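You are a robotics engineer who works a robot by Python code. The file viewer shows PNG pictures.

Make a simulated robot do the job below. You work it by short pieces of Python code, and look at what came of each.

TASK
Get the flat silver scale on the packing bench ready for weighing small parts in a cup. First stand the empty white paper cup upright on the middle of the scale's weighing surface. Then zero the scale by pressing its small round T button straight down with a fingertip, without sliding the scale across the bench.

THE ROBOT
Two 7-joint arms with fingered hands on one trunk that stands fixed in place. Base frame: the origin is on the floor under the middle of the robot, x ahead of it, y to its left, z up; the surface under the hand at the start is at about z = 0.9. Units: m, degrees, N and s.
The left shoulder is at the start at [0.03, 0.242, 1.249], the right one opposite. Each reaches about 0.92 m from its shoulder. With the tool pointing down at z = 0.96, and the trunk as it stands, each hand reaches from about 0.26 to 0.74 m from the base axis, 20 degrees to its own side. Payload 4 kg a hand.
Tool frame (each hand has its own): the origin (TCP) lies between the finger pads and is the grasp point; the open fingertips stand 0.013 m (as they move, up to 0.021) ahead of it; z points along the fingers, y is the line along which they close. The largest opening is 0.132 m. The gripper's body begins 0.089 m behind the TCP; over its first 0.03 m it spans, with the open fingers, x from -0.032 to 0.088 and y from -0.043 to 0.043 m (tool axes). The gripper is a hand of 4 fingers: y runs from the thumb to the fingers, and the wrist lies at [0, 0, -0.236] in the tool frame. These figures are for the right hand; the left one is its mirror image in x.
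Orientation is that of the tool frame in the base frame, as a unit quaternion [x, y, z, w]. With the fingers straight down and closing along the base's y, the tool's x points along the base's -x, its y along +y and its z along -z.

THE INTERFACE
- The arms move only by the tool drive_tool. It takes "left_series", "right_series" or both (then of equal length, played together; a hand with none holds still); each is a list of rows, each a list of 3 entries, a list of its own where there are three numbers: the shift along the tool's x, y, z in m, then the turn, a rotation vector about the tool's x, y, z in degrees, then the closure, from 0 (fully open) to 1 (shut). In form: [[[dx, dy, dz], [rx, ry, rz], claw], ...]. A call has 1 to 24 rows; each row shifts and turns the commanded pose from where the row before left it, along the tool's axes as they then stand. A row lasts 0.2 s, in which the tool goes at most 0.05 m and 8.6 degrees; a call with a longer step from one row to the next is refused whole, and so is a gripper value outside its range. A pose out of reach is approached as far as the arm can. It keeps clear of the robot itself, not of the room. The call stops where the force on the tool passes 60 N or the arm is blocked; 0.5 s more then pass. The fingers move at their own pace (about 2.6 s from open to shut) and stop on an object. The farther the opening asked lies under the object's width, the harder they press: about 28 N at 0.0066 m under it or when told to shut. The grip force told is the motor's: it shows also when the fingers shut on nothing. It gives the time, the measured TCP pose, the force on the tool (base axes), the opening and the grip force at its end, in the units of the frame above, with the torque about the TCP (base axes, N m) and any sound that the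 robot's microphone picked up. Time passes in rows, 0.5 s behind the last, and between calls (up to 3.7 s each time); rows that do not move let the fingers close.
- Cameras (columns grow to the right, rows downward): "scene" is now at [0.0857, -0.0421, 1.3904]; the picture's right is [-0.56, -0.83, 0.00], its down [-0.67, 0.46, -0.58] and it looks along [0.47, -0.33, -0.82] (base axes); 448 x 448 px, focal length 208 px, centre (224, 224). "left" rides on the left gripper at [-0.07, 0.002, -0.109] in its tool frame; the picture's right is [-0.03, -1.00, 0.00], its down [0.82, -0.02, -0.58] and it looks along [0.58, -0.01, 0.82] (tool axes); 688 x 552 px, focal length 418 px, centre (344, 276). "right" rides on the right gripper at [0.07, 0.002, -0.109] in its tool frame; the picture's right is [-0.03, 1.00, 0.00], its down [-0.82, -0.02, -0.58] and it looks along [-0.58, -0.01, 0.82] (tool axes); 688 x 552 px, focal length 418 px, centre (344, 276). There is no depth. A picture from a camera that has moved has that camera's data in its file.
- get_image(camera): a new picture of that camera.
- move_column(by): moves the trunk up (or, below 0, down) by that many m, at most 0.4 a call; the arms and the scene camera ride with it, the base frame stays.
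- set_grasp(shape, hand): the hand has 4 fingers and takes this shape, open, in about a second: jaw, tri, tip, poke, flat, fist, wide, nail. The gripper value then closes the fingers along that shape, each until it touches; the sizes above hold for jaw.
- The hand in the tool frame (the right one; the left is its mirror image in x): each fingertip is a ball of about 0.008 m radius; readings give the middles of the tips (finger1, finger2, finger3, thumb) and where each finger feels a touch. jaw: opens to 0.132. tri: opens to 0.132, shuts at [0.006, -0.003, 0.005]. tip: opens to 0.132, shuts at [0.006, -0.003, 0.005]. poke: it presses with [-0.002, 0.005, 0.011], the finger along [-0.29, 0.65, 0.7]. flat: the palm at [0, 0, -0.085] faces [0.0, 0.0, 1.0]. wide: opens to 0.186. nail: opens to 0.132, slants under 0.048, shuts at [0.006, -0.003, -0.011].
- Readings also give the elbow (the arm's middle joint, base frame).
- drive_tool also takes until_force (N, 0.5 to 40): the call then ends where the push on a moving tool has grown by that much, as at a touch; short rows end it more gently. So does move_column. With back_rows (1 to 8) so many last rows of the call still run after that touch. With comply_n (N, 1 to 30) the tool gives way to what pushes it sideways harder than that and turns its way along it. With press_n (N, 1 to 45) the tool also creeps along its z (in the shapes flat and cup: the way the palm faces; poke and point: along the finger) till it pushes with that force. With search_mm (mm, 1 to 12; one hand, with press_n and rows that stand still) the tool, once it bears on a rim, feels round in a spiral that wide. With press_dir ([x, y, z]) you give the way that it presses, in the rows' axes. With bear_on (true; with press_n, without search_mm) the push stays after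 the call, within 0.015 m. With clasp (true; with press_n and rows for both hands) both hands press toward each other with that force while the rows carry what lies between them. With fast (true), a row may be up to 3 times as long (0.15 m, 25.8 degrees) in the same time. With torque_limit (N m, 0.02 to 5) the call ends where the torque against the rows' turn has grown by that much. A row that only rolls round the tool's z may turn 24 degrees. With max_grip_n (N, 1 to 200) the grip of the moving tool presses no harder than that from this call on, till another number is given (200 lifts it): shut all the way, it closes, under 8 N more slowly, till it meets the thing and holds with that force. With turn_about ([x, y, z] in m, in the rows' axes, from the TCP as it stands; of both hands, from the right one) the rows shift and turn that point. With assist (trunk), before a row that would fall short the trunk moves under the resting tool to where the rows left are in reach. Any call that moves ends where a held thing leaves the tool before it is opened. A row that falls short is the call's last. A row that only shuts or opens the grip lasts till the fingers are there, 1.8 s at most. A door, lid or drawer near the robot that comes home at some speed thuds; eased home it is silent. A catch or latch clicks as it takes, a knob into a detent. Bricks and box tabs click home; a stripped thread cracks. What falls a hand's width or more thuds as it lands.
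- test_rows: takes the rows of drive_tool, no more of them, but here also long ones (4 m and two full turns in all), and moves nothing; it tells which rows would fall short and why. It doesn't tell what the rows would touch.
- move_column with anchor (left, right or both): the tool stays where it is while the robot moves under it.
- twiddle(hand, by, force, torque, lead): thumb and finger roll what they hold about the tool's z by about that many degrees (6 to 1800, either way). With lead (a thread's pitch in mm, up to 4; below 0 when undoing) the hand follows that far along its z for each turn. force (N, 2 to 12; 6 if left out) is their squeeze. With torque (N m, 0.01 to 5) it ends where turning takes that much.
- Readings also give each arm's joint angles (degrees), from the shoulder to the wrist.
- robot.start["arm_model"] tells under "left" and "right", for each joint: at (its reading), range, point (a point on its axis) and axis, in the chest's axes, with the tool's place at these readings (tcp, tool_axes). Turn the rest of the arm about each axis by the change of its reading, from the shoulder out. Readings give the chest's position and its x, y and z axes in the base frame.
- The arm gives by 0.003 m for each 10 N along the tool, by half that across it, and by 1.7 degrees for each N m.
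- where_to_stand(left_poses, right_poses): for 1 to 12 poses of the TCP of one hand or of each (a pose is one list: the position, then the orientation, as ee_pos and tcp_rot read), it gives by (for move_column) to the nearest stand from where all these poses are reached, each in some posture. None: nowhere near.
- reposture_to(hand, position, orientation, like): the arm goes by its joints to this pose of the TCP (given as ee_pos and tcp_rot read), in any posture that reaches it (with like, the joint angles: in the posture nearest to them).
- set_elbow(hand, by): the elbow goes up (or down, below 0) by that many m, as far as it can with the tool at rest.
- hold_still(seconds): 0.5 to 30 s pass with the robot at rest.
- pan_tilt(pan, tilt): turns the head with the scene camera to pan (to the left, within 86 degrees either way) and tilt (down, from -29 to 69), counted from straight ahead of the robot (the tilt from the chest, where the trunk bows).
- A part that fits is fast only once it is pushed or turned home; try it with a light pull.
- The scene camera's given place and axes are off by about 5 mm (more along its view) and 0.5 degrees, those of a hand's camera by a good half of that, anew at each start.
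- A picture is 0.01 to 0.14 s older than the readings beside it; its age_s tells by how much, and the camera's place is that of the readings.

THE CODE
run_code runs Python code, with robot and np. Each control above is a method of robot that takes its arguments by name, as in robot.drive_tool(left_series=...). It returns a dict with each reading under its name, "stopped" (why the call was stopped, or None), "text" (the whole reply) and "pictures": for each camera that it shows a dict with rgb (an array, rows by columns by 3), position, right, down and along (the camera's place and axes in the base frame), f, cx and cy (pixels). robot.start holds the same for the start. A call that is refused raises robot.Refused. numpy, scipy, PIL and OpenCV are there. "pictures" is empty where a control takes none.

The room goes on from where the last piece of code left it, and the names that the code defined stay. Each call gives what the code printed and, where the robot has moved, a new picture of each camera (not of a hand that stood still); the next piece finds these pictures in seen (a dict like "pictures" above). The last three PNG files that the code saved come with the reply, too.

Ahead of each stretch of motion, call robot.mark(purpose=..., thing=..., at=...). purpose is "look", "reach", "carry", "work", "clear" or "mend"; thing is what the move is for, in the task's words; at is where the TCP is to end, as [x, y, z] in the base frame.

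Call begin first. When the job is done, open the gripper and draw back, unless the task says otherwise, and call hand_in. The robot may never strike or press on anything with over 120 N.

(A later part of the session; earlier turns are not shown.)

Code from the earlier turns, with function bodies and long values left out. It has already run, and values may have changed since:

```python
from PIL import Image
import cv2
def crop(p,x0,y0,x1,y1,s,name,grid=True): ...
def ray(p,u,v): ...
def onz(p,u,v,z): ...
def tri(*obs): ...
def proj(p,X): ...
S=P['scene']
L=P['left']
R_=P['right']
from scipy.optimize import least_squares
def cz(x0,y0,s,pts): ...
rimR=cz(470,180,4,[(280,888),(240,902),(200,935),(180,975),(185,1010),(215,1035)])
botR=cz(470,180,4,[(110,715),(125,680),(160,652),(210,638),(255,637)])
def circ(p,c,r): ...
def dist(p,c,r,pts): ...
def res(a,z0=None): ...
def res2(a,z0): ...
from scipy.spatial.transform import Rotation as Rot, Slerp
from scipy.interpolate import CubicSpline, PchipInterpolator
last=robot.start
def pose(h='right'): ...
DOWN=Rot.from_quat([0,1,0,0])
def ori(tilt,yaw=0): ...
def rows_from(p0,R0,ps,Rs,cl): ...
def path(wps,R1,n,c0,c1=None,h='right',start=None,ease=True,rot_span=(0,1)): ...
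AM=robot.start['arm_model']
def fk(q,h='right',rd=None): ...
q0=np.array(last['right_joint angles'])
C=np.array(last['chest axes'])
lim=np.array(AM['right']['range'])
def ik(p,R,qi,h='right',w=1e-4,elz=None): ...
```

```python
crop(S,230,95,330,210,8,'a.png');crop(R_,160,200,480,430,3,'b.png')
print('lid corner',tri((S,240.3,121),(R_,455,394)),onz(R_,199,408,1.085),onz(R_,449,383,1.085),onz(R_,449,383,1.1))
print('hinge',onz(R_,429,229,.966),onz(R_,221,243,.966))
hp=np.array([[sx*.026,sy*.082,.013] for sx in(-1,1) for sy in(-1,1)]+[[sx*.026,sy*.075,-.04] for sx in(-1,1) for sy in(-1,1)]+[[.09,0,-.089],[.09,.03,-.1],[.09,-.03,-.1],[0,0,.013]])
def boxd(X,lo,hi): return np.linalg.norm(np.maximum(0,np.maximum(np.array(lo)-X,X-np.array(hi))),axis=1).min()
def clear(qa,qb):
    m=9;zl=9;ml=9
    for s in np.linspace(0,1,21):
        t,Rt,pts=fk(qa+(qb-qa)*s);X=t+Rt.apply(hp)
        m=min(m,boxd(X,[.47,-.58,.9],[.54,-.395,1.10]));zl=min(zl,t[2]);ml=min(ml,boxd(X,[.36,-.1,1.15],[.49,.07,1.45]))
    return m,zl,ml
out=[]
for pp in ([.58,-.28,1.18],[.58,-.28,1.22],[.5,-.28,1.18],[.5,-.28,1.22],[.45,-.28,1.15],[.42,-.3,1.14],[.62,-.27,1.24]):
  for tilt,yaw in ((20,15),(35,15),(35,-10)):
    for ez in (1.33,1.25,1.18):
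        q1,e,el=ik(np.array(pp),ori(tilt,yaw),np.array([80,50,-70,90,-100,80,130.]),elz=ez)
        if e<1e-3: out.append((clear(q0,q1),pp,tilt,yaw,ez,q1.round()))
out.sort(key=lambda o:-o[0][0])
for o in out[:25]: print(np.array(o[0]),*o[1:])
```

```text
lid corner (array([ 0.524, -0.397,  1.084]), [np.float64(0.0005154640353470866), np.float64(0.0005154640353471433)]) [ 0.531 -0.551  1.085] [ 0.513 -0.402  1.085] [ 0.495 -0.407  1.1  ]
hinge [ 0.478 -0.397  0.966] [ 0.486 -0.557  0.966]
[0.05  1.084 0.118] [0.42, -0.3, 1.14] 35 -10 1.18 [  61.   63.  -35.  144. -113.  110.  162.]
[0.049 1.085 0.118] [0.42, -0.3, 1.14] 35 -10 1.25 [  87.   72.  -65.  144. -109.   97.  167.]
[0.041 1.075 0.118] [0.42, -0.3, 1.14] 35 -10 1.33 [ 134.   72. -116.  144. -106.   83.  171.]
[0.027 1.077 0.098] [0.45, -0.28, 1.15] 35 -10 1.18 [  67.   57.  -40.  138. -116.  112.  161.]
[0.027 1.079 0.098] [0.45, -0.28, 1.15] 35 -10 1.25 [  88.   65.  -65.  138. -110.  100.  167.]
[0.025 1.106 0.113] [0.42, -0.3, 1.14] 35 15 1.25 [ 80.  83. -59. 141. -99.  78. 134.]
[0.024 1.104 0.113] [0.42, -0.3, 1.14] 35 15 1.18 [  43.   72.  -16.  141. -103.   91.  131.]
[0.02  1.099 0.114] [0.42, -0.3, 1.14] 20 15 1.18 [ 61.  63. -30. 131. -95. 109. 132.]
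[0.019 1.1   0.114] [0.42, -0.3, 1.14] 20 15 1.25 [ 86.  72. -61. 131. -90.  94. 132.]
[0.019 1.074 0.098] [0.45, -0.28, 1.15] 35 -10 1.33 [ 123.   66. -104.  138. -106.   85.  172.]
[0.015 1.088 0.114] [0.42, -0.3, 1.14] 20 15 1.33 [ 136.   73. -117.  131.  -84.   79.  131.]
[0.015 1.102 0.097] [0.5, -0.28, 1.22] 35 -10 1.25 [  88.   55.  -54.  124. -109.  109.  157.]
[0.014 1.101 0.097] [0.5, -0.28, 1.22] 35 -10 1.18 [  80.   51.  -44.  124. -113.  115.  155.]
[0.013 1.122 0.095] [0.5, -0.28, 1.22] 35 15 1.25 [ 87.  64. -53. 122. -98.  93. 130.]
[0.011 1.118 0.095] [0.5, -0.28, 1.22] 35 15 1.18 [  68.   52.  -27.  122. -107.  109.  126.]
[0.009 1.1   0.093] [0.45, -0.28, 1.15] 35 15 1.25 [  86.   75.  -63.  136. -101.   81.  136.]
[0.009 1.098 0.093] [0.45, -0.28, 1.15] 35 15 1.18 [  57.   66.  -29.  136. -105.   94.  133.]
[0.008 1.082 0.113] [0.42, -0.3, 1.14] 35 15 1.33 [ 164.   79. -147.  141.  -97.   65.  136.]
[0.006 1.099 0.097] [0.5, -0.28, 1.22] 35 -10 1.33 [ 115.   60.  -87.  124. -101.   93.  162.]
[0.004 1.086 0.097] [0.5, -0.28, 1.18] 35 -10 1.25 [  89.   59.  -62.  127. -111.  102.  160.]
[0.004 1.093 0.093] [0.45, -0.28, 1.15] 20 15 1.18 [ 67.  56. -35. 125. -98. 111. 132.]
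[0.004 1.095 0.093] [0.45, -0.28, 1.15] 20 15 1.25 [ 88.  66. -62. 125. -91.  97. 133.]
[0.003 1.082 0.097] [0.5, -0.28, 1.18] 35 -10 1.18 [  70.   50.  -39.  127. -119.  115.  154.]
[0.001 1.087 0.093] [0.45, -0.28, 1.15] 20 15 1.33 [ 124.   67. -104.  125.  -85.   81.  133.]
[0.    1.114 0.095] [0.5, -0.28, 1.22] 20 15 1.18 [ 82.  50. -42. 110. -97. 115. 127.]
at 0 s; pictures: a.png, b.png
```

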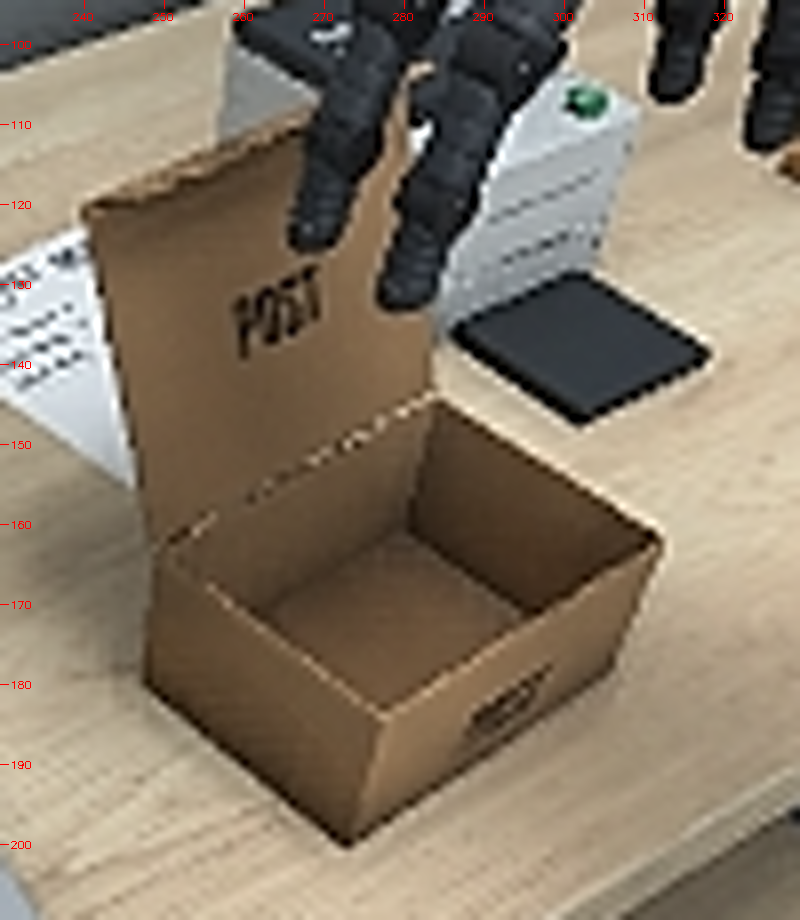

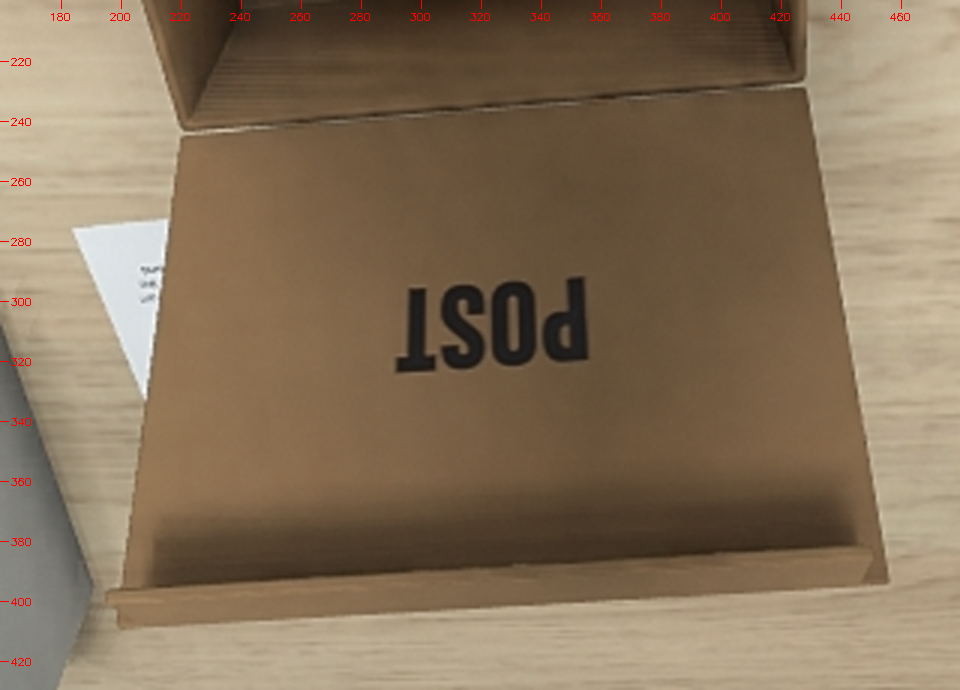

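```python
p0,R0=pose()
for mid in ([.38,-.33,1.10],[.34,-.35,1.10],[.40,-.30,1.05]):
  for tilt,yaw in ((25,0),(35,0),(25,25),(35,25),(45,20),(30,45)):
    R=ori(tilt,yaw)
    ps=np.array([mid,[.5,-.27,1.07],[.655,-.262,1.05],[.688,-.262,.968],[.688,-.262,1.02],[.424,-.203,1.02],[.424,-.203,.988]])
    r=robot.test_rows(right_series=rows_from(p0,R0,ps,[R]*7,[0]*7))
    print(mid,tilt,yaw,r['text'].split('\n')[0][:150])
print({k:v for k,v in r.items() if k not in('pictures',)})
```

```text
[0.38, -0.33, 1.1] 25 0 right hand would fall short: row 4, 5, 6, 7 (row 4: joint 1, 2 at its end (1 is at the shoulder); short by 0.021 m and 0.0 degrees; another posture of
[0.38, -0.33, 1.1] 35 0 right hand would fall short: row 1, 2, 6, 7 (row 1: joint 4 at its end (1 is at the shoulder); short by 0.026 m and 6.0 degrees; the last pose is in r
[0.38, -0.33, 1.1] 25 25 right hand would fall short: row 4 (row 4: joint 1, 2 at its end (1 is at the shoulder); short by 0.005 m and 0.0 degrees; another posture of the arm 
[0.38, -0.33, 1.1] 35 25 every row is in reach
[0.38, -0.33, 1.1] 45 20 right hand would fall short: row 1, 2, 6, 7 (row 1: joint 4 at its end (1 is at the shoulder); short by 0.025 m and 9.0 degrees; the last pose is in r
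[0.38, -0.33, 1.1] 30 45 every row is in reach
[0.34, -0.35, 1.1] 25 0 right hand would fall short: row 1 (row 1: joint 4 at its end (1 is at the shoulder); short by 0.016 m and 3.0 degrees; another posture of the arm rea
[0.34, -0.35, 1.1] 35 0 right hand would fall short: row 1, 2, 6 (row 1: joint 4 at its end (1 is at the shoulder); short by 0.035 m and 9.0 degrees; the last pose is in reac
[0.34, -0.35, 1.1] 25 25 every row is in reach
[0.34, -0.35, 1.1] 35 25 right hand would fall short: row 1 (row 1: joint 4 at its end (1 is at the shoulder); short by 0.016 m and 5.0 degrees; another posture of the arm rea
[0.34, -0.35, 1.1] 45 20 right hand would fall short: row 1, 2, 6, 7 (row 1: joint 4 at its end (1 is at the shoulder); short by 0.034 m and 13.0 degrees; the last pose is in 
[0.34, -0.35, 1.1] 30 45 every row is in reach
[0.4, -0.3, 1.05] 25 0 right hand would fall short: row 4, 5, 6, 7 (row 4: joint 1, 2 at its end (1 is at the shoulder); short by 0.021 m and 0.0 degrees; another posture of
[0.4, -0.3, 1.05] 35 0 right hand would fall short: row 1, 6, 7 (row 1: joint 4 at its end (1 is at the shoulder); short by 0.035 m and 7.0 degrees; the last pose is in reac
[0.4, -0.3, 1.05] 25 25 right hand would fall short: row 4 (row 4: joint 1, 2 at its end (1 is at the shoulder); short by 0.005 m and 0.0 degrees; another posture of the arm 
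[0.4, -0.3, 1.05] 35 25 every row is in reach
[0.4, -0.3, 1.05] 45 20 right hand would fall short: row 1, 2, 6, 7 (row 1: joint 4 at its end (1 is at the shoulder); short by 0.039 m and 10.0 degrees; the last pose is in 
[0.4, -0.3, 1.05] 30 45 right hand would fall short: row 4 (row 4: joint 1, 2 at its end (1 is at the shoulder); short by 0.004 m and 0.0 degrees; another posture of the arm 
{'stopped': None, 'text': 'right hand would fall short: row 4 (row 4: joint 1, 2 at its end (1 is at the shoulder); short by 0.004 m and 0.0 degrees; another posture of the arm reaches the last pose; with assist the robot looks for a place from which the rows are in reach)\nright fingertips at the last pose, as now bent (base frame): [[0.36, -0.159, 0.977], [0.382, -0.137, 0.995], [0.487, -0.241, 0.995], [0.465, -0.264, 0.977]]', 'right hand would fall short': 'row 4 (row 4: joint 1, 2 at its end (1 is at the shoulder); short by 0.004 m and 0.0 degrees; another posture of the arm reaches the last pose; with assist the robot looks for a place from which the rows are in reach)', 'right fingertips at the last pose, as now bent (base frame)': [[0.36, -0.159, 0.977], [0.382, -0.137, 0.995], [0.487, -0.241, 0.995], [0.465, -0.264, 0.977]]}
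at 0 s; pictures: scene
```

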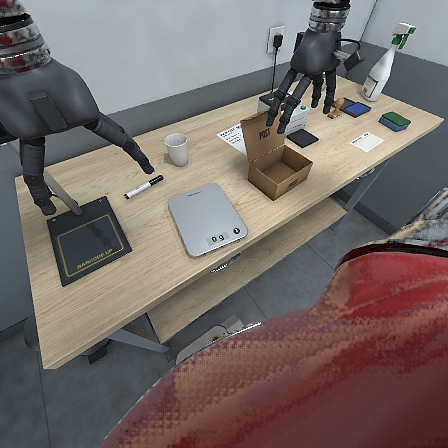

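```python
import io,contextlib
def quiet(f,*a,**k):
    with contextlib.redirect_stdout(io.StringIO()): return f(*a,**k)
for mid in ([.37,-.37,1.11],[.35,-.37,1.11],[.335,-.37,1.11],[.36,-.40,1.12]):
  for tilt,yaw in ((25,25),(25,15),(30,20),(20,15)):
    R=ori(tilt,yaw)
    pre=np.array([.688,-.262,.968])+np.array([-.035,-.01,.085])
    rows=quiet(path,[mid,[.42,-.29,1.10],[.53,-.272,1.09],pre],R,17,0,rot_span=(0,.2))
    ex=rows_from(pre,R,np.array([[.688,-.262,.968],[.70,-.262,.95],[.424,-.203,.988]]),[R,ori(15,0),R],[0]*3)
    r=robot.test_rows(right_series=rows+ex)
    print(mid,tilt,yaw,r['text'].split('\n')[0][:150])
```

```text
[0.37, -0.37, 1.11] 25 25 every row is in reach
[0.37, -0.37, 1.11] 25 15 every row is in reach
[0.37, -0.37, 1.11] 30 20 every row is in reach
[0.37, -0.37, 1.11] 20 15 right hand would fall short: row 18, 19, 20 (row 18: joint 1, 2 at its end (1 is at the shoulder); short by 0.028 m and 0.0 degrees; another posture o
[0.35, -0.37, 1.11] 25 25 every row is in reach
[0.35, -0.37, 1.11] 25 15 every row is in reach
[0.35, -0.37, 1.11] 30 20 right hand would fall short: row 6 (row 6: joint 4 at its end (1 is at the shoulder); short by 0.01 m and 0.0 degrees; another posture of the arm reac
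[0.35, -0.37, 1.11] 20 15 right hand would fall short: row 18, 19, 20 (row 18: joint 1, 2 at its end (1 is at the shoulder); short by 0.028 m and 0.0 degrees; another posture o
[0.335, -0.37, 1.11] 25 25 every row is in reach
[0.335, -0.37, 1.11] 25 15 right hand would fall short: row 5, 6 (row 5: joint 4 at its end (1 is at the shoulder); short by 0.007 m and 1.0 degrees; another posture of the arm 
[0.335, -0.37, 1.11] 30 20 right hand would fall short: row 5, 6, 7 (row 5: joint 4 at its end (1 is at the shoulder); short by 0.012 m and 1.0 degrees; another posture of the a
[0.335, -0.37, 1.11] 20 15 right hand would fall short: row 18, 19, 20 (row 18: joint 1, 2 at its end (1 is at the shoulder); short by 0.028 m and 0.0 degrees; another posture o
[0.36, -0.4, 1.12] 25 25 every row is in reach
[0.36, -0.4, 1.12] 25 15 every row is in reach
[0.36, -0.4, 1.12] 30 20 every row is in reach
[0.36, -0.4, 1.12] 20 15 right hand would fall short: row 18, 19, 20 (row 18: joint 1, 2 at its end (1 is at the shoulder); short by 0.028 m and 0.0 degrees; another posture o
at 0 s; pictures: scene
```

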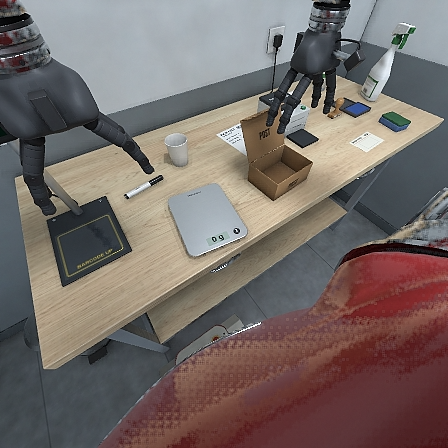

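```python
RG=ori(25,22);G=np.array([.688,-.262,.968]);pre=G-.09*RG.apply([0,0,1])
rows=path([[.368,-.38,1.115],[.42,-.29,1.10],[.53,-.275,1.09],pre],RG,18,0,.15,rot_span=(0,.2))
p,R=pose();m=9;ml=9
for r_ in rows:
    p=p+R.apply(r_[0]);R=R*Rot.from_rotvec(r_[1],degrees=True);X=p+R.apply(hp)
    m=min(m,boxd(X,[.48,-.58,.9],[.54,-.395,1.10]));ml=min(ml,boxd(X,[.36,-.1,1.15],[.49,.07,1.45]))
print('clear',m,ml)
ex=rows_from(pre,RG,np.array([G,[.70,-.262,.95]]),[RG,ori(15,0)],[0]*2)
t=robot.test_rows(right_series=rows+ex)['text'];print(t)
if t.startswith('every') and m>.025:
    robot.mark(purpose='reach',thing='white paper cup',at=pre.tolist())
    last=robot.drive_tool(right_series=rows);print(last['text'])
```

```text
max step 0.03268164690727598 8.953837432692207
clear 0.03282573516202458 0.1044872096804434
right hand would fall short: row 19, 20 (row 19: joint 1, 2 at its end (1 is at the shoulder); short by 0.006 m and 0.0 degrees; another posture of the arm reaches the last pose; with assist the robot looks for a place from which the rows are in reach)
right fingertips at the last pose, as now bent (base frame): [[0.682, -0.187, 0.943], [0.717, -0.187, 0.952], [0.717, -0.335, 0.952], [0.682, -0.335, 0.943]]
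at 0 s; pictures: scene
```

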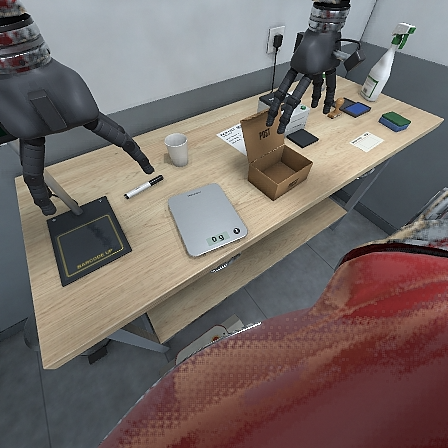

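```python
for tilt,yaw in ((25,15),(28,18),(30,20),(30,15)):
  s=''
  for mx in (.385,.37,.355,.34):
    R=ori(tilt,yaw);pre=G-.09*R.apply([0,0,1])
    rows=quiet(path,[[mx,-.40,1.12],[.425,-.295,1.10],[.53,-.272,1.09],pre],R,20,0,rot_span=(0,.2))
    ex=rows_from(pre,R,np.array([G,[.70,-.262,.95]]),[R,ori(15,0)],[0]*2)
    t=robot.test_rows(right_series=rows+ex)['text']
    s+=f' | {mx} '+('ok' if t.startswith('every') else t[28:75])+f' {max(np.linalg.norm(r[1]) for r in rows):.1f}'
  print(tilt,yaw,s)
```

```text
25 15  | 0.385 ok 7.0 | 0.37 ok 7.0 | 0.355 ok 7.0 | 0.34 ok 7.0
28 18  | 0.385 ok 8.0 | 0.37 ok 8.0 | 0.355 ok 8.0 | 0.34 ok 8.0
30 20  | 0.385 ok 8.6 | 0.37 ok 8.6 | 0.355 ok 8.6 | 0.34 ok 8.6
30 15  | 0.385 ok 8.0 | 0.37 ok 8.0 | 0.355 ok 8.0 | 0.34  row 6, 7 (row 6: joint 4 at its end (1 is at t 8.0
at 0 s; pictures: scene
```

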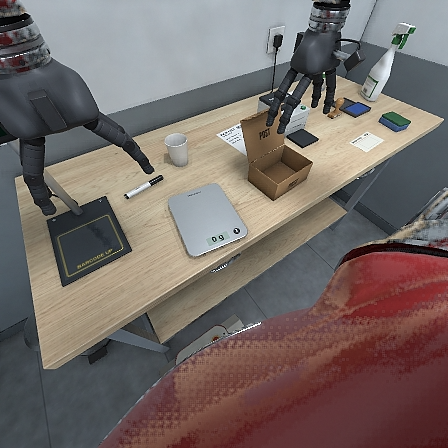

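```python
RG=ori(28,17);pre=G-.09*RG.apply([0,0,1])
rows=path([[.368,-.40,1.12],[.425,-.295,1.10],[.53,-.272,1.09],pre],RG,20,0,.15,rot_span=(0,.2))
p,R=pose();m=9;ml=9
for r_ in rows:
    p=p+R.apply(r_[0]);R=R*Rot.from_rotvec(r_[1],degrees=True);X=p+R.apply(hp)
    m=min(m,boxd(X,[.48,-.58,.9],[.54,-.395,1.10]));ml=min(ml,boxd(X,[.36,-.1,1.15],[.49,.07,1.45]))
print('clear',m,ml)
ex=rows_from(pre,RG,np.array([G,[.70,-.262,.95]]),[RG,ori(15,0)],[0]*2)
t=robot.test_rows(right_series=rows+ex)['text'];print(t)
if t.startswith('every') and m>.025:
    robot.mark(purpose='reach',thing='white paper cup',at=pre.tolist())
    last=robot.drive_tool(right_series=rows);print(last['text'])
```

```text
max step 0.028395035331437384 7.854448496747165
clear 0.026653426728521428 0.1009136762067468
every row is in reach
right fingertips at the last pose, as now bent (base frame): [[0.682, -0.187, 0.943], [0.717, -0.187, 0.952], [0.717, -0.335, 0.952], [0.682, -0.335, 0.943]]
time: 5.7
left_ee_pos: [0.4004, -0.0148, 1.1642]
left_tcp_rot: [-0.001, 1.0, -0.001, -0.001]
left_contact_force: [0.6, 0.2, -0.3]
left_torque: [0.03, -0.01, 0.01]
left_grip_width: 0.1318
left_gripper_force: 0.1
left_shape: jaw
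left_fingertips: [[-0.0178, 0.0737, 0.0053], [0.0175, 0.074, 0.0044], [0.0177, -0.074, 0.0054], [-0.0183, -0.0737, 0.0047]]
left_joint angles: [105.1, 15.0, -79.2, 102.4, -74.4, 100.8, 0.1]
left_elbow: [0.3716, 0.3048, 1.3353]
right_ee_pos: [0.6463, -0.273, 1.0515]
right_tcp_rot: [-0.144, 0.96, 0.035, 0.239]
right_contact_force: [-0.5, 0.0, 0.1]
right_torque: [-0.01, 0.02, -0.01]
right_grip_width: 0.1139
right_gripper_force: 0.0
right_shape: jaw
right_fingertips: [[0.0183, 0.0641, 0.0055], [-0.0183, 0.0629, 0.0062], [-0.0181, -0.0646, 0.006], [0.0175, -0.0647, 0.0057]]
right_joint angles: [60.4, 40.0, -39.1, 92.9, -124.0, 91.2, 106.3]
right_elbow: [0.2832, -0.4557, 1.1197]
right joints allow a turn about the tool's z of: [90.0, -290.0]
trunk travel left (down, up): [-0.475, 0.28]
chest position: [0.011, -0.0003, 1.2478]
chest axes: [[0.9993, 0.0, -0.0376], [0.0, 1.0, 0.0], [0.0376, 0.0, 0.9993]]
head pan, tilt: [-34.4, 54.8]
at 6 s; pictures: scene, right
```

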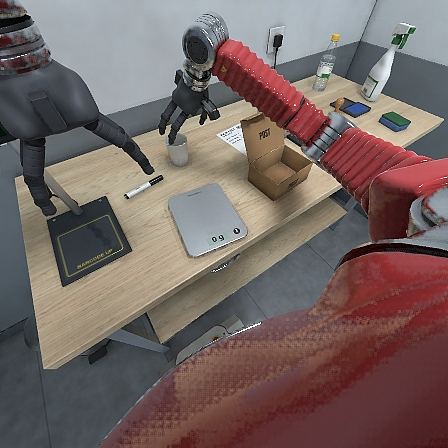

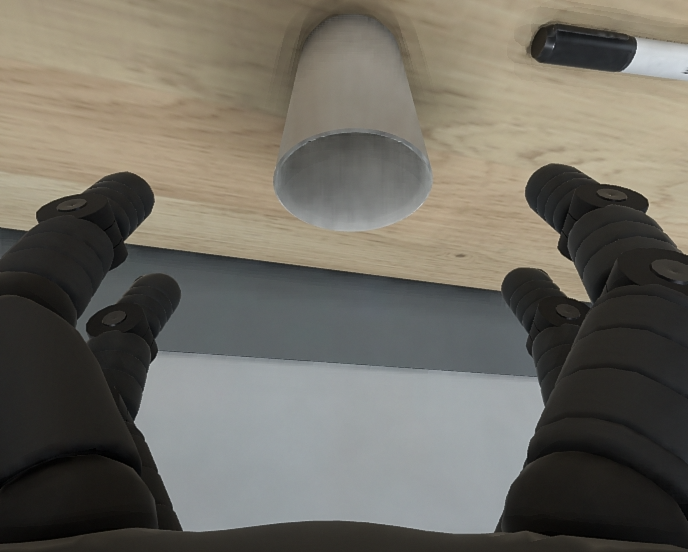

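```python
H1=seen['right'];S1=seen['scene']
crop(H1,255,0,455,250,4,'a.png')
print(H1['position'],H1['along'])
im=cv2.resize(H1['rgb'][0:250,255:455],None,fx=4,fy=4,interpolation=cv2.INTER_CUBIC).copy()
for c,r in (((.688,-.262,.99),.0364),((.688,-.262,.9),.0266)):
    for u,v in circ(H1,c,r)[::6]: cv2.circle(im,(int((u-255+.5)*4),int((v+.5)*4)),1,(255,0,0),-1)
Image.fromarray(im).save('b.png')
```

```text
[ 0.538 -0.304  1.115] [ 0.857  0.247 -0.451]
at 6 s; pictures: a.png, b.png
```

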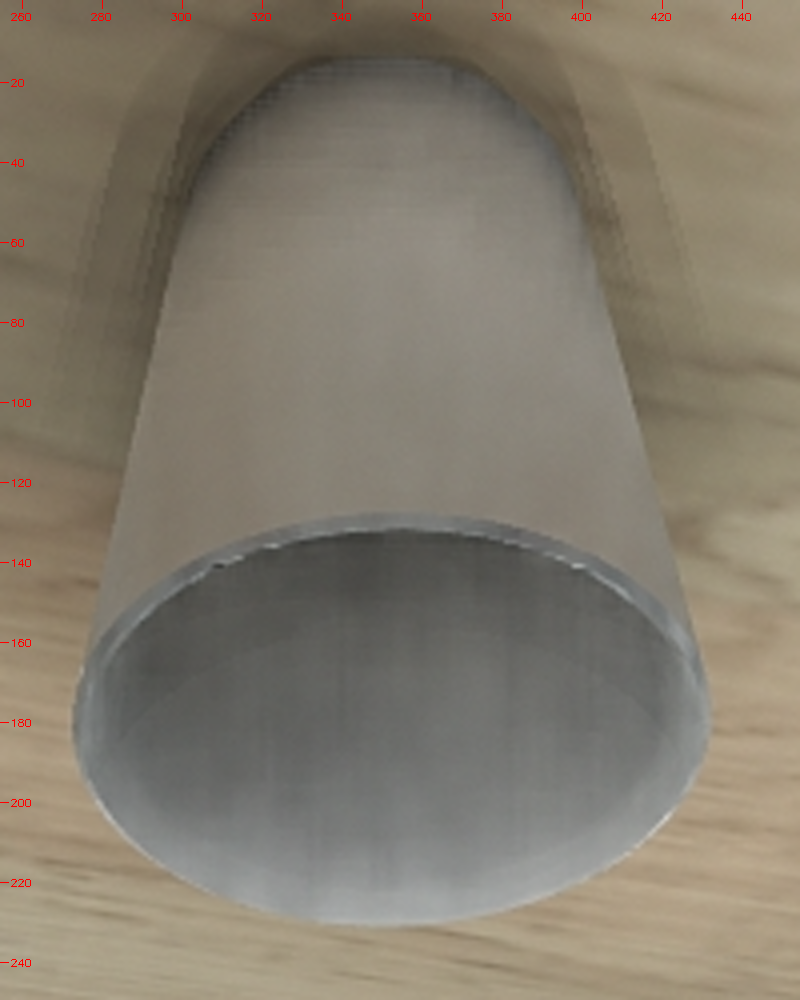

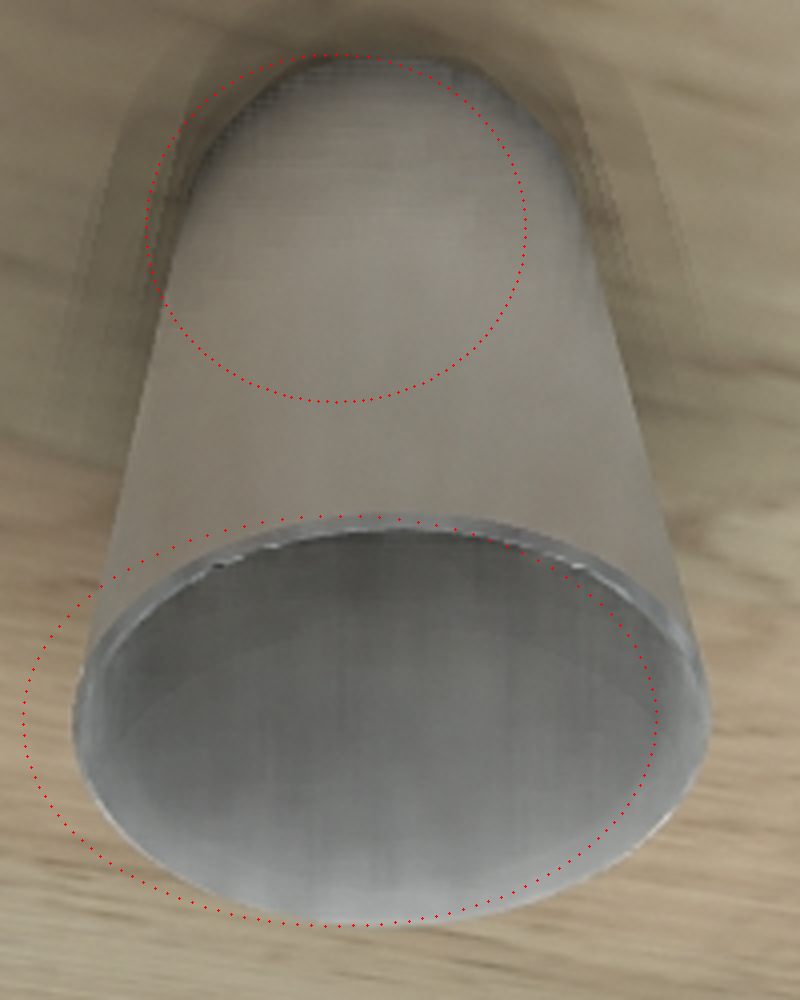

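```python
rimH=cz(255,0,4,[(72,720),(90,650),(200,555),(390,513),(580,552),(690,640),(711,720),(670,820),(540,903),(380,925),(220,897),(110,820)])
botH=cz(255,0,4,[(190,200),(215,150),(290,78),(385,56),(480,73),(555,145)])
def res3(a):
    x,y,zb,zt,rb,rt=a
    return np.array(dist(H1,(x,y,zt),rt,rimH)+dist(H1,(x,y,zb),rb,botH)+[d for d in dist(R_,(x,y,zt),rt,rimR)+dist(R_,(x,y,zb),rb,botR)])
r=least_squares(res3,[.686,-.256,.9,.99,.027,.0364],diff_step=1e-3);np.set_printoptions(precision=4);print(r.x,r.cost)
p,R=pose()
im=H1['rgb'].copy()
for t in last['right_fingertips']:
    X=p+R.apply(t);u=proj(H1,X);rad=.008*418/((X-H1['position'])@H1['along']);print(u,rad)
    cv2.circle(im,(int(u[0]*16),int(u[1]*16)),int(rad*16),(255,0,0),1,cv2.LINE_AA,4)
Image.fromarray(cv2.resize(im[130:380],None,fx=2,fy=2)).save('a.png')
```

```text
[ 0.6925 -0.2543  0.8925  0.9845  0.0284  0.0384] 11.614543933307774
[560.3485 190.2983] 27.46259270574758
[526.8395 289.2232] 23.310036562677606
[157.4709 296.7792] 23.0713817366787
[122.8986 203.0014] 26.930622109786533
at 6 s; pictures: a.png
```

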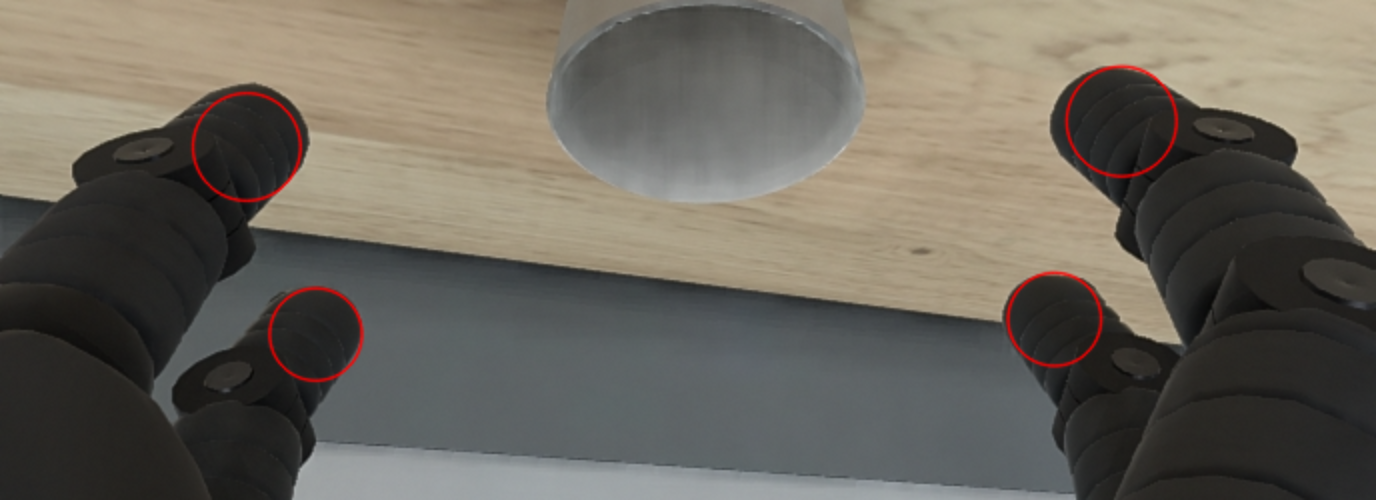

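```python
CUP=np.array([.688,-.255,.9]);zt=RG.apply([0,0,1])
G=np.array([.688,-.255,.963])-.005*zt
rows=path([G-.04*zt,G],RG,6,.15,.25)
robot.mark(purpose='reach',thing='white paper cup',at=G.tolist())
Z=[0,0,0]
last=robot.drive_tool(right_series=rows+[[Z,Z,.25],[Z,Z,1.0],[Z,Z,1.0],[Z,Z,1.0]],max_grip_n=4)
def show(): print('\n'.join(l for l in last['text'].split('\n') if not l.startswith(('left','chest','head','trunk'))))
show()
```

```text
max step 0.019249314303271266 0.023312185957064475
time: 10.0
right_ee_pos: [0.6844, -0.2555, 0.9657]
right_tcp_rot: [-0.144, 0.96, 0.035, 0.239]
right_contact_force: [-0.4, 1.0, 1.0]
right_mean force: [0.1, -0.07, 0.03]
right_torque: [-0.02, 0.02, -0.03]
right_grip_width: 0.0545
right_gripper_force: 4.0
right_shape: jaw
right_fingertips: [[0.0179, 0.0337, 0.0043], [-0.0185, 0.0334, 0.0051], [-0.0181, -0.0361, 0.0049], [0.0186, -0.0362, 0.0047]]
right_touch: [[0.0162, 0.028, 0.0063], [-0.0155, 0.0274, 0.0022], [-0.0167, -0.0303, 0.0038], [0.0159, -0.0297, 0.0054]]
right_joint angles: [57.0, 34.3, -42.9, 81.8, -129.6, 80.6, 102.4]
right_elbow: [0.2899, -0.4226, 1.0918]
right joints allow a turn about the tool's z of: [90.0, -280.0]
at 10 s; pictures: scene, right
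```

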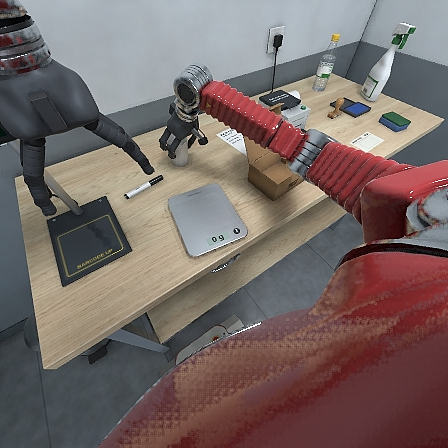

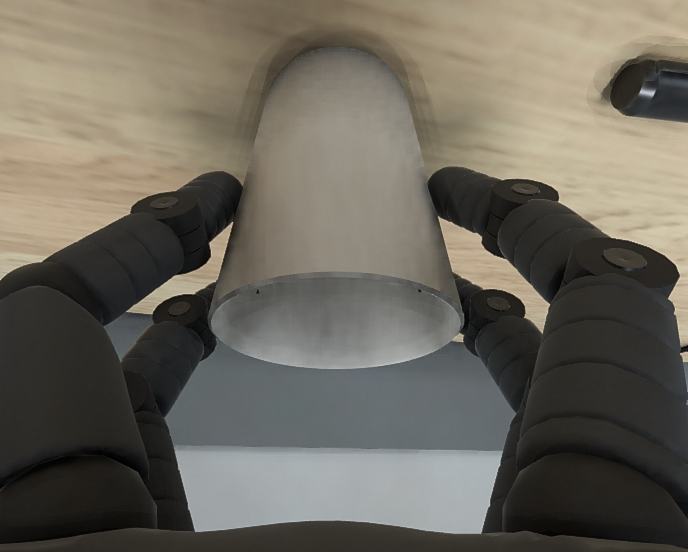

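```python
H2=seen['right']
crop(H2,195,30,480,385,3,'a.png')
im=cv2.resize(H2['rgb'][30:385,195:480],None,fx=3,fy=3,interpolation=cv2.INTER_CUBIC).copy()
for c,r in (((.686,-.256,.99),.0364),((.686,-.256,.9),.0266)):
    for u,v in circ(H2,c,r)[::6]: cv2.circle(im,(int((u-195+.5)*3),int((v-30+.5)*3)),1,(255,0,0),-1)
Image.fromarray(im).save('b.png')
```

```text
at 10 s; pictures: a.png, b.png
```

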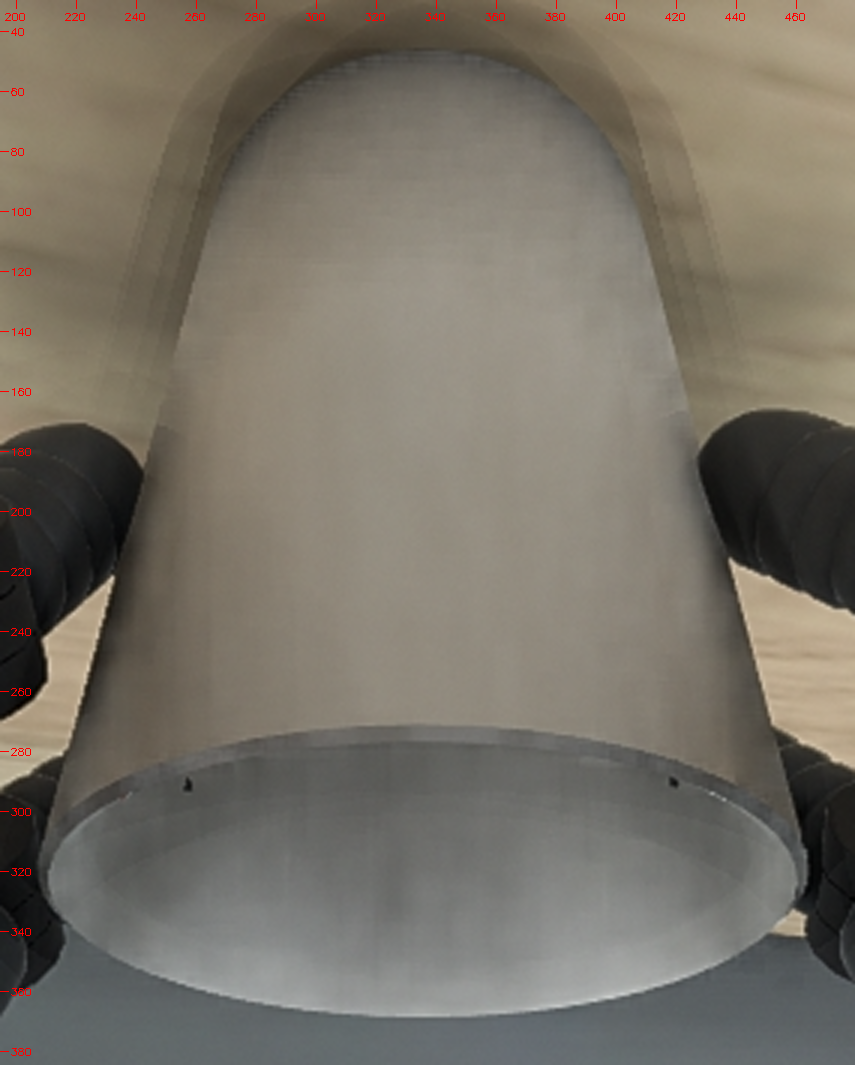

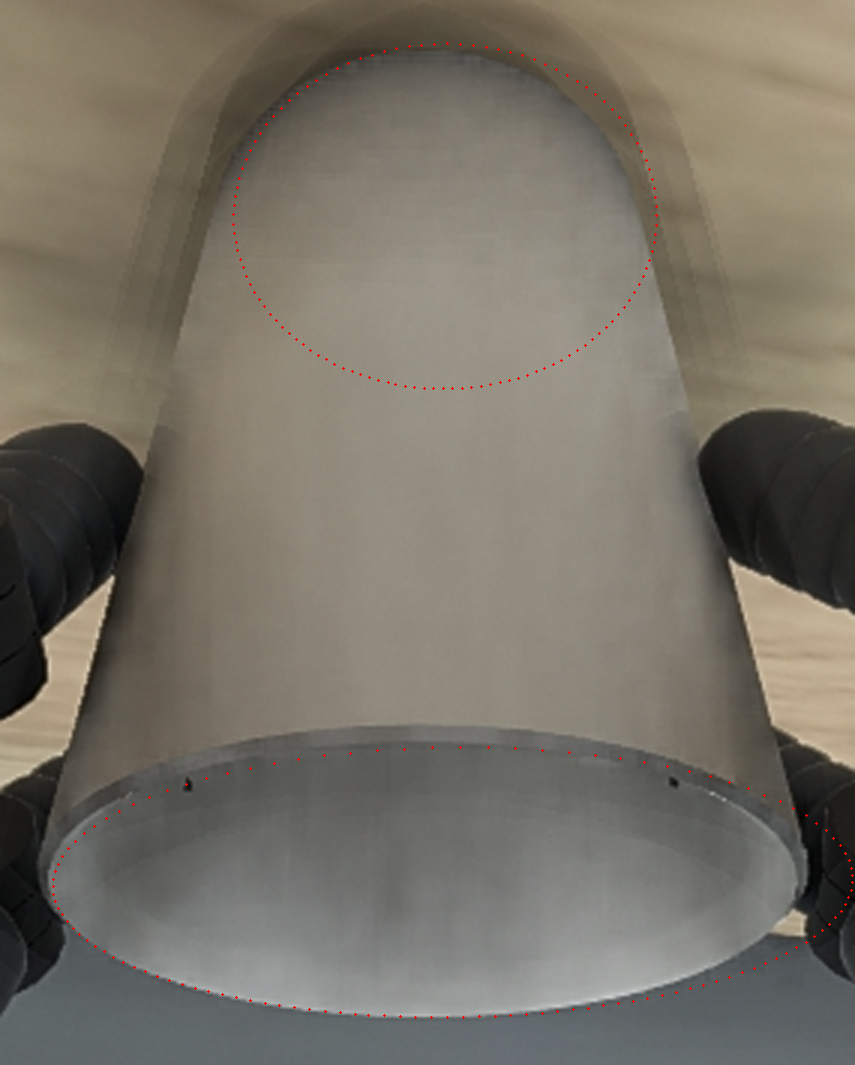

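```python
p,R=pose();off=np.array([.688,-.2568,.899])-p
PL=np.array([.422,-.201,.92])-off;print(off,PL)
hov=PL+[0,0,.02]
rows=path([p+[-.003,0,.025],p+[-.05,.012,.062],[.50,-.215,1.035],hov+[.015,-.003,.014],hov],RG,16,1.0,start=(p,RG))
t=robot.test_rows(right_series=rows+rows_from(hov,RG,[PL-[0,0,.01]],[RG],[1]))['text'];print(t)
if t.startswith('every'):
    robot.mark(purpose='carry',thing='white paper cup',at=PL.tolist())
    last=robot.drive_tool(right_series=rows);show()
```

```text
[ 0.0036 -0.0013 -0.0667] [ 0.4184 -0.1997  0.9867]
max step 0.025419729375270324 0.0
every row is in reach
right fingertips at the last pose, as now bent (base frame): [[0.396, -0.172, 0.964], [0.426, -0.162, 0.981], [0.447, -0.229, 0.981], [0.417, -0.238, 0.964]]
time: 13.8
right_ee_pos: [0.4193, -0.1988, 1.006]
right_tcp_rot: [-0.144, 0.96, 0.035, 0.239]
right_contact_force: [0.4, 0.5, 0.1]
right_torque: [0.01, 0.01, -0.01]
right_grip_width: 0.0535
right_gripper_force: 3.4
right_shape: jaw
right_fingertips: [[0.0185, 0.0328, 0.0048], [-0.0176, 0.0328, 0.0041], [-0.0181, -0.035, 0.0055], [0.0181, -0.0346, 0.005]]
right_touch: [[0.0157, 0.0267, 0.0063], [-0.0162, 0.0288, 0.0035], [-0.0159, -0.0289, 0.0027], [0.0161, -0.0286, 0.0066]]
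right_joint angles: [39.8, 50.5, -38.0, 141.4, -128.2, 99.8, 137.9]
right_elbow: [0.1961, -0.504, 1.0749]
right joints allow a turn about the tool's z of: [50.0, -330.0]
at 14 s; pictures: scene, right
```

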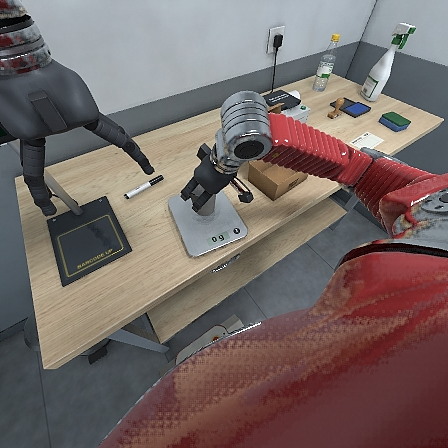

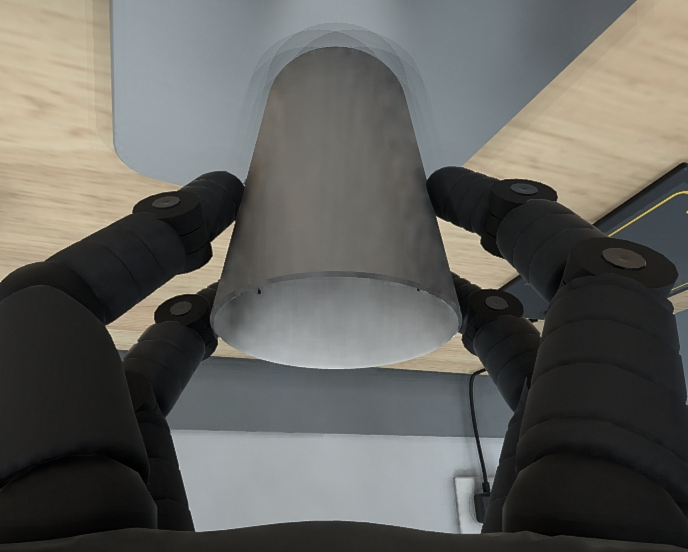

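```python
H3=seen['right']
for z in (.915,.92,.925):
    print(z,[onz(H3,*q,z)[:2] for q in ((111,2),(114,140),(160,182),(636,2),(467,163))])
print('left cam',[onz(L,*q,.92)[:2] for q in ((497,0),(441,165),(688,82),(624,185),(455,189),(572,209))])
print('right0',[onz(R_,*q,.92)[:2] for q in ((626,0),(531,215),(565,238))])
```

```text
0.915 [array([ 0.418 , -0.2846]), array([ 0.4899, -0.2967]), array([ 0.518 , -0.2782]), array([ 0.3679, -0.1039]), array([ 0.4585, -0.1186])]
0.92 [array([ 0.4145, -0.2829]), array([ 0.4841, -0.2946]), array([ 0.5113, -0.2766]), array([ 0.366, -0.108]), array([ 0.4537, -0.1222])]
0.925 [array([ 0.411 , -0.2811]), array([ 0.4782, -0.2924]), array([ 0.5045, -0.2751]), array([ 0.3642, -0.1121]), array([ 0.4489, -0.1259])]
left cam [array([ 0.4597, -0.1194]), array([ 0.3386, -0.0993]), array([ 0.4108, -0.2814]), array([ 0.3248, -0.2669]), array([ 0.3167, -0.1156]), array([ 0.3   , -0.2283])]
right0 [array([ 0.338, -0.274]), array([ 0.4925, -0.3   ]), array([ 0.5164, -0.2643])]
at 14 s; pictures: none, as the robot has not moved
```

```python
p,R=pose()
dz=np.cumsum([.005,.005,.004,.003,.002,.002,.002,.002,.002])
ps=[p+[0,-.0005*min(1,d/.01),-d] for d in dz]
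robot.mark(purpose='carry',thing='white paper cup',at=[.419,-.199,.986])
last=robot.drive_tool(right_series=rows_from(p,R,ps,[R]*len(ps),[1]*len(ps)),until_force=2);show()
```

```text
time: 16.3
right_ee_pos: [0.4191, -0.1992, 0.9832]
right_tcp_rot: [-0.144, 0.96, 0.035, 0.239]
right_contact_force: [0.2, 0.5, 1.0]
right_torque: [0.02, -0.01, 0.01]
right_grip_width: 0.0532
right_gripper_force: 4.0
right_shape: jaw
right_fingertips: [[0.0185, 0.0328, 0.0048], [-0.0176, 0.0328, 0.0041], [-0.0181, -0.035, 0.0055], [0.0181, -0.0346, 0.005]]
right_touch: [[0.0157, 0.0268, 0.0065], [-0.0164, 0.0279, 0.0035], [-0.0168, -0.0294, 0.003], [0.0158, -0.0288, 0.0059]]
right_joint angles: [36.9, 51.6, -40.2, 140.5, -131.9, 96.0, 137.2]
right_elbow: [0.1801, -0.5093, 1.069]
right joints allow a turn about the tool's z of: [50.0, -330.0]
stopped in row 9 (right hand): the force on the tool changed by as much as was asked; the commanded pose now lies on the row's line, as far along as the tool got
at 16 s; pictures: scene, right
```

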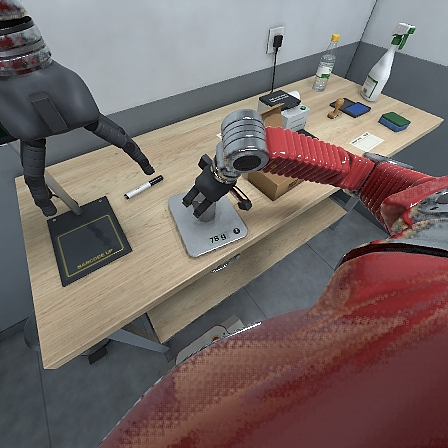

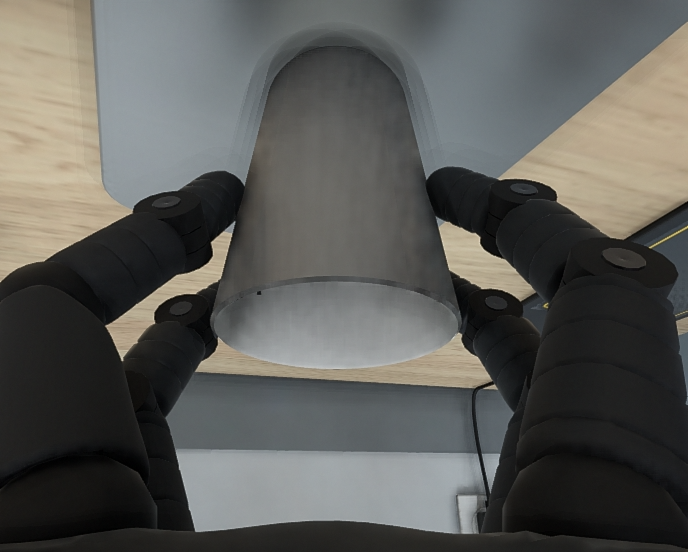

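```python
p,R=pose()
RB=ori(0,18);B=np.array([.322,-.243,.919]);hb=B+[0,0,.075]
back=np.array([-np.cos(np.radians(17)),-np.sin(np.radians(17)),0])
rows=path([p+back*.025+[0,0,.018],p+back*.068+[0,0,.024],hb],RB,9,.25)
t=robot.test_rows(right_series=rows+rows_from(hb,RB,[B+[0,0,.005]],[RB],[0]))['text'];print(t)
if t.startswith('every'):
    robot.mark(purpose='clear',thing='white paper cup',at=hb.tolist())
    last=robot.drive_tool(right_series=[[Z,Z,.25]]+rows);show()
    if not last['stopped']:
        robot.mark(purpose='reach',thing='T button',at=hb.tolist())
        last=robot.set_grasp(shape='poke',hand='right');show()
```

```text
max step 0.01660039060212981 3.8739805041591864
every row is in reach
right fingertips at the last pose, as now bent (base frame): [[0.295, -0.218, 0.917], [0.329, -0.207, 0.918], [0.35, -0.272, 0.917], [0.316, -0.283, 0.917]]
time: 20.4
right_ee_pos: [0.3218, -0.2446, 0.9903]
right_tcp_rot: [-0.156, 0.988, 0.002, 0.001]
right_contact_force: [0.7, 0.2, 0.6]
right_torque: [0.01, 0.01, -0.04]
right_grip_width: 0.0973
right_gripper_force: 0.1
right_shape: jaw
right_fingertips: [[0.0182, 0.0576, 0.0045], [-0.0174, 0.0562, 0.0058], [-0.0181, -0.0574, 0.0048], [0.0178, -0.0583, 0.0047]]
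right_joint angles: [56.7, 60.9, -55.1, 139.8, -98.3, 104.2, 144.8]
right_elbow: [0.202, -0.5405, 1.1542]
right joints allow a turn about the tool's z of: [30.0, -310.0]
time: 22.0
right_ee_pos: [0.3222, -0.2443, 0.9906]
right_tcp_rot: [-0.156, 0.988, 0.002, 0.001]
right_contact_force: [-0.5, 0.0, 0.3]
right_torque: [-0.03, 0.01, -0.01]
right_grip_width: 0.0001
right_gripper_force: 0.0
right_shape: poke
right_fingertips: [[0.0178, 0.0087, -0.0289], [-0.0176, 0.0091, -0.0298], [-0.0178, -0.0091, -0.0294], [0.0015, 0.0041, 0.0055]]
right_joint angles: [56.8, 60.8, -55.1, 139.8, -98.3, 104.2, 144.8]
right_elbow: [0.1965, -0.5391, 1.1544]
at 22 s; pictures: scene, right
```

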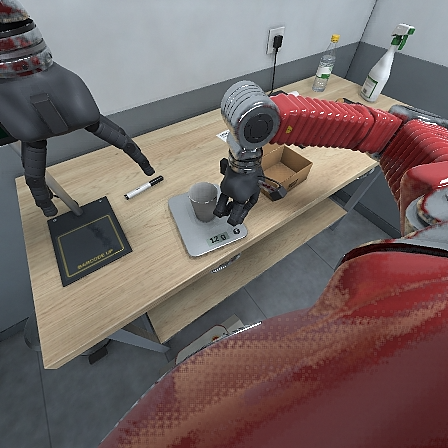

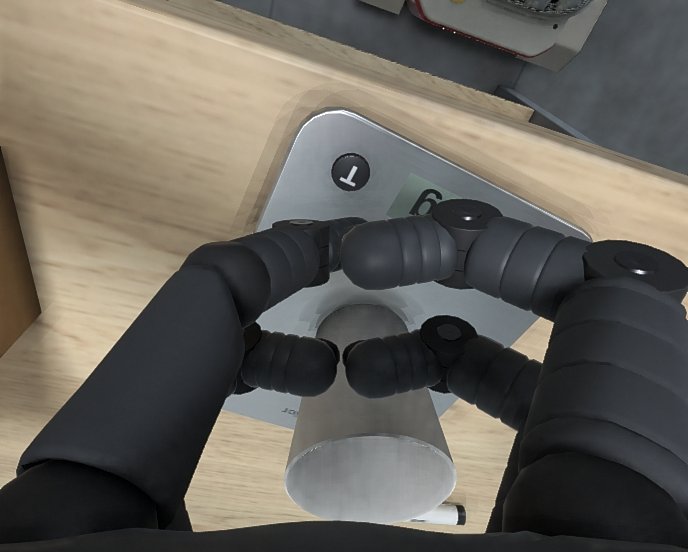

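```python
H4=seen['right'];S4=seen['scene']
crop(H4,280,100,420,290,6,'a.png');crop(S4,160,170,260,265,9,'b.png')
for z in (.917,.92,.923): print(z,onz(H4,350.5,171.5,z),onz(H4,331,171.5,z),onz(H4,370,171.5,z))
print(tri((H4,350.5,171.5),(S,236.4,230.4)))
rim4=[(286,478),(300,453),(335,438),(370,436),(420,446),(449,465),(456,487),(440,508),(400,521),(310,512)]
r=least_squares(lambda a:dist(H4,(a[0],a[1],1.007),a[2],rim4),[.422,-.2,.036],diff_step=1e-3);print('cup',r.x,r.cost)
print([onz(H4,*q,.918)[:2] for q in ((258,225),(298,135),(350,113),(585,236),(540,318),(230,412),(295,430))])
p,R=pose();print('tip',p+R.apply(last['right_fingertips'][3]),p+R.apply([-.002,.005,.011]))
```

```text
0.917 [ 0.3234 -0.2402  0.917 ] [ 0.326  -0.2487  0.917 ] [ 0.3209 -0.2316  0.917 ]
0.92 [ 0.3223 -0.2406  0.92  ] [ 0.3248 -0.249   0.92  ] [ 0.3198 -0.2321  0.92  ]
0.923 [ 0.3212 -0.2409  0.923 ] [ 0.3237 -0.2492  0.923 ] [ 0.3188 -0.2327  0.923 ]
(array([ 0.319 , -0.2417,  0.9276]), [np.float64(0.0004929814605274389), np.float64(0.0004929814605272048)])
cup [ 0.4215 -0.2031  0.0362] 19.57460179580195
[array([ 0.3622, -0.276 ]), array([ 0.3138, -0.2669]), array([ 0.2987, -0.248 ]), array([ 0.322 , -0.1174]), array([ 0.3763, -0.1095]), array([ 0.5133, -0.2697]), array([ 0.5209, -0.2218])]
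tip [ 0.3195 -0.2408  0.9851] [ 0.3226 -0.2389  0.9796]
at 22 s; pictures: a.png, b.png
```

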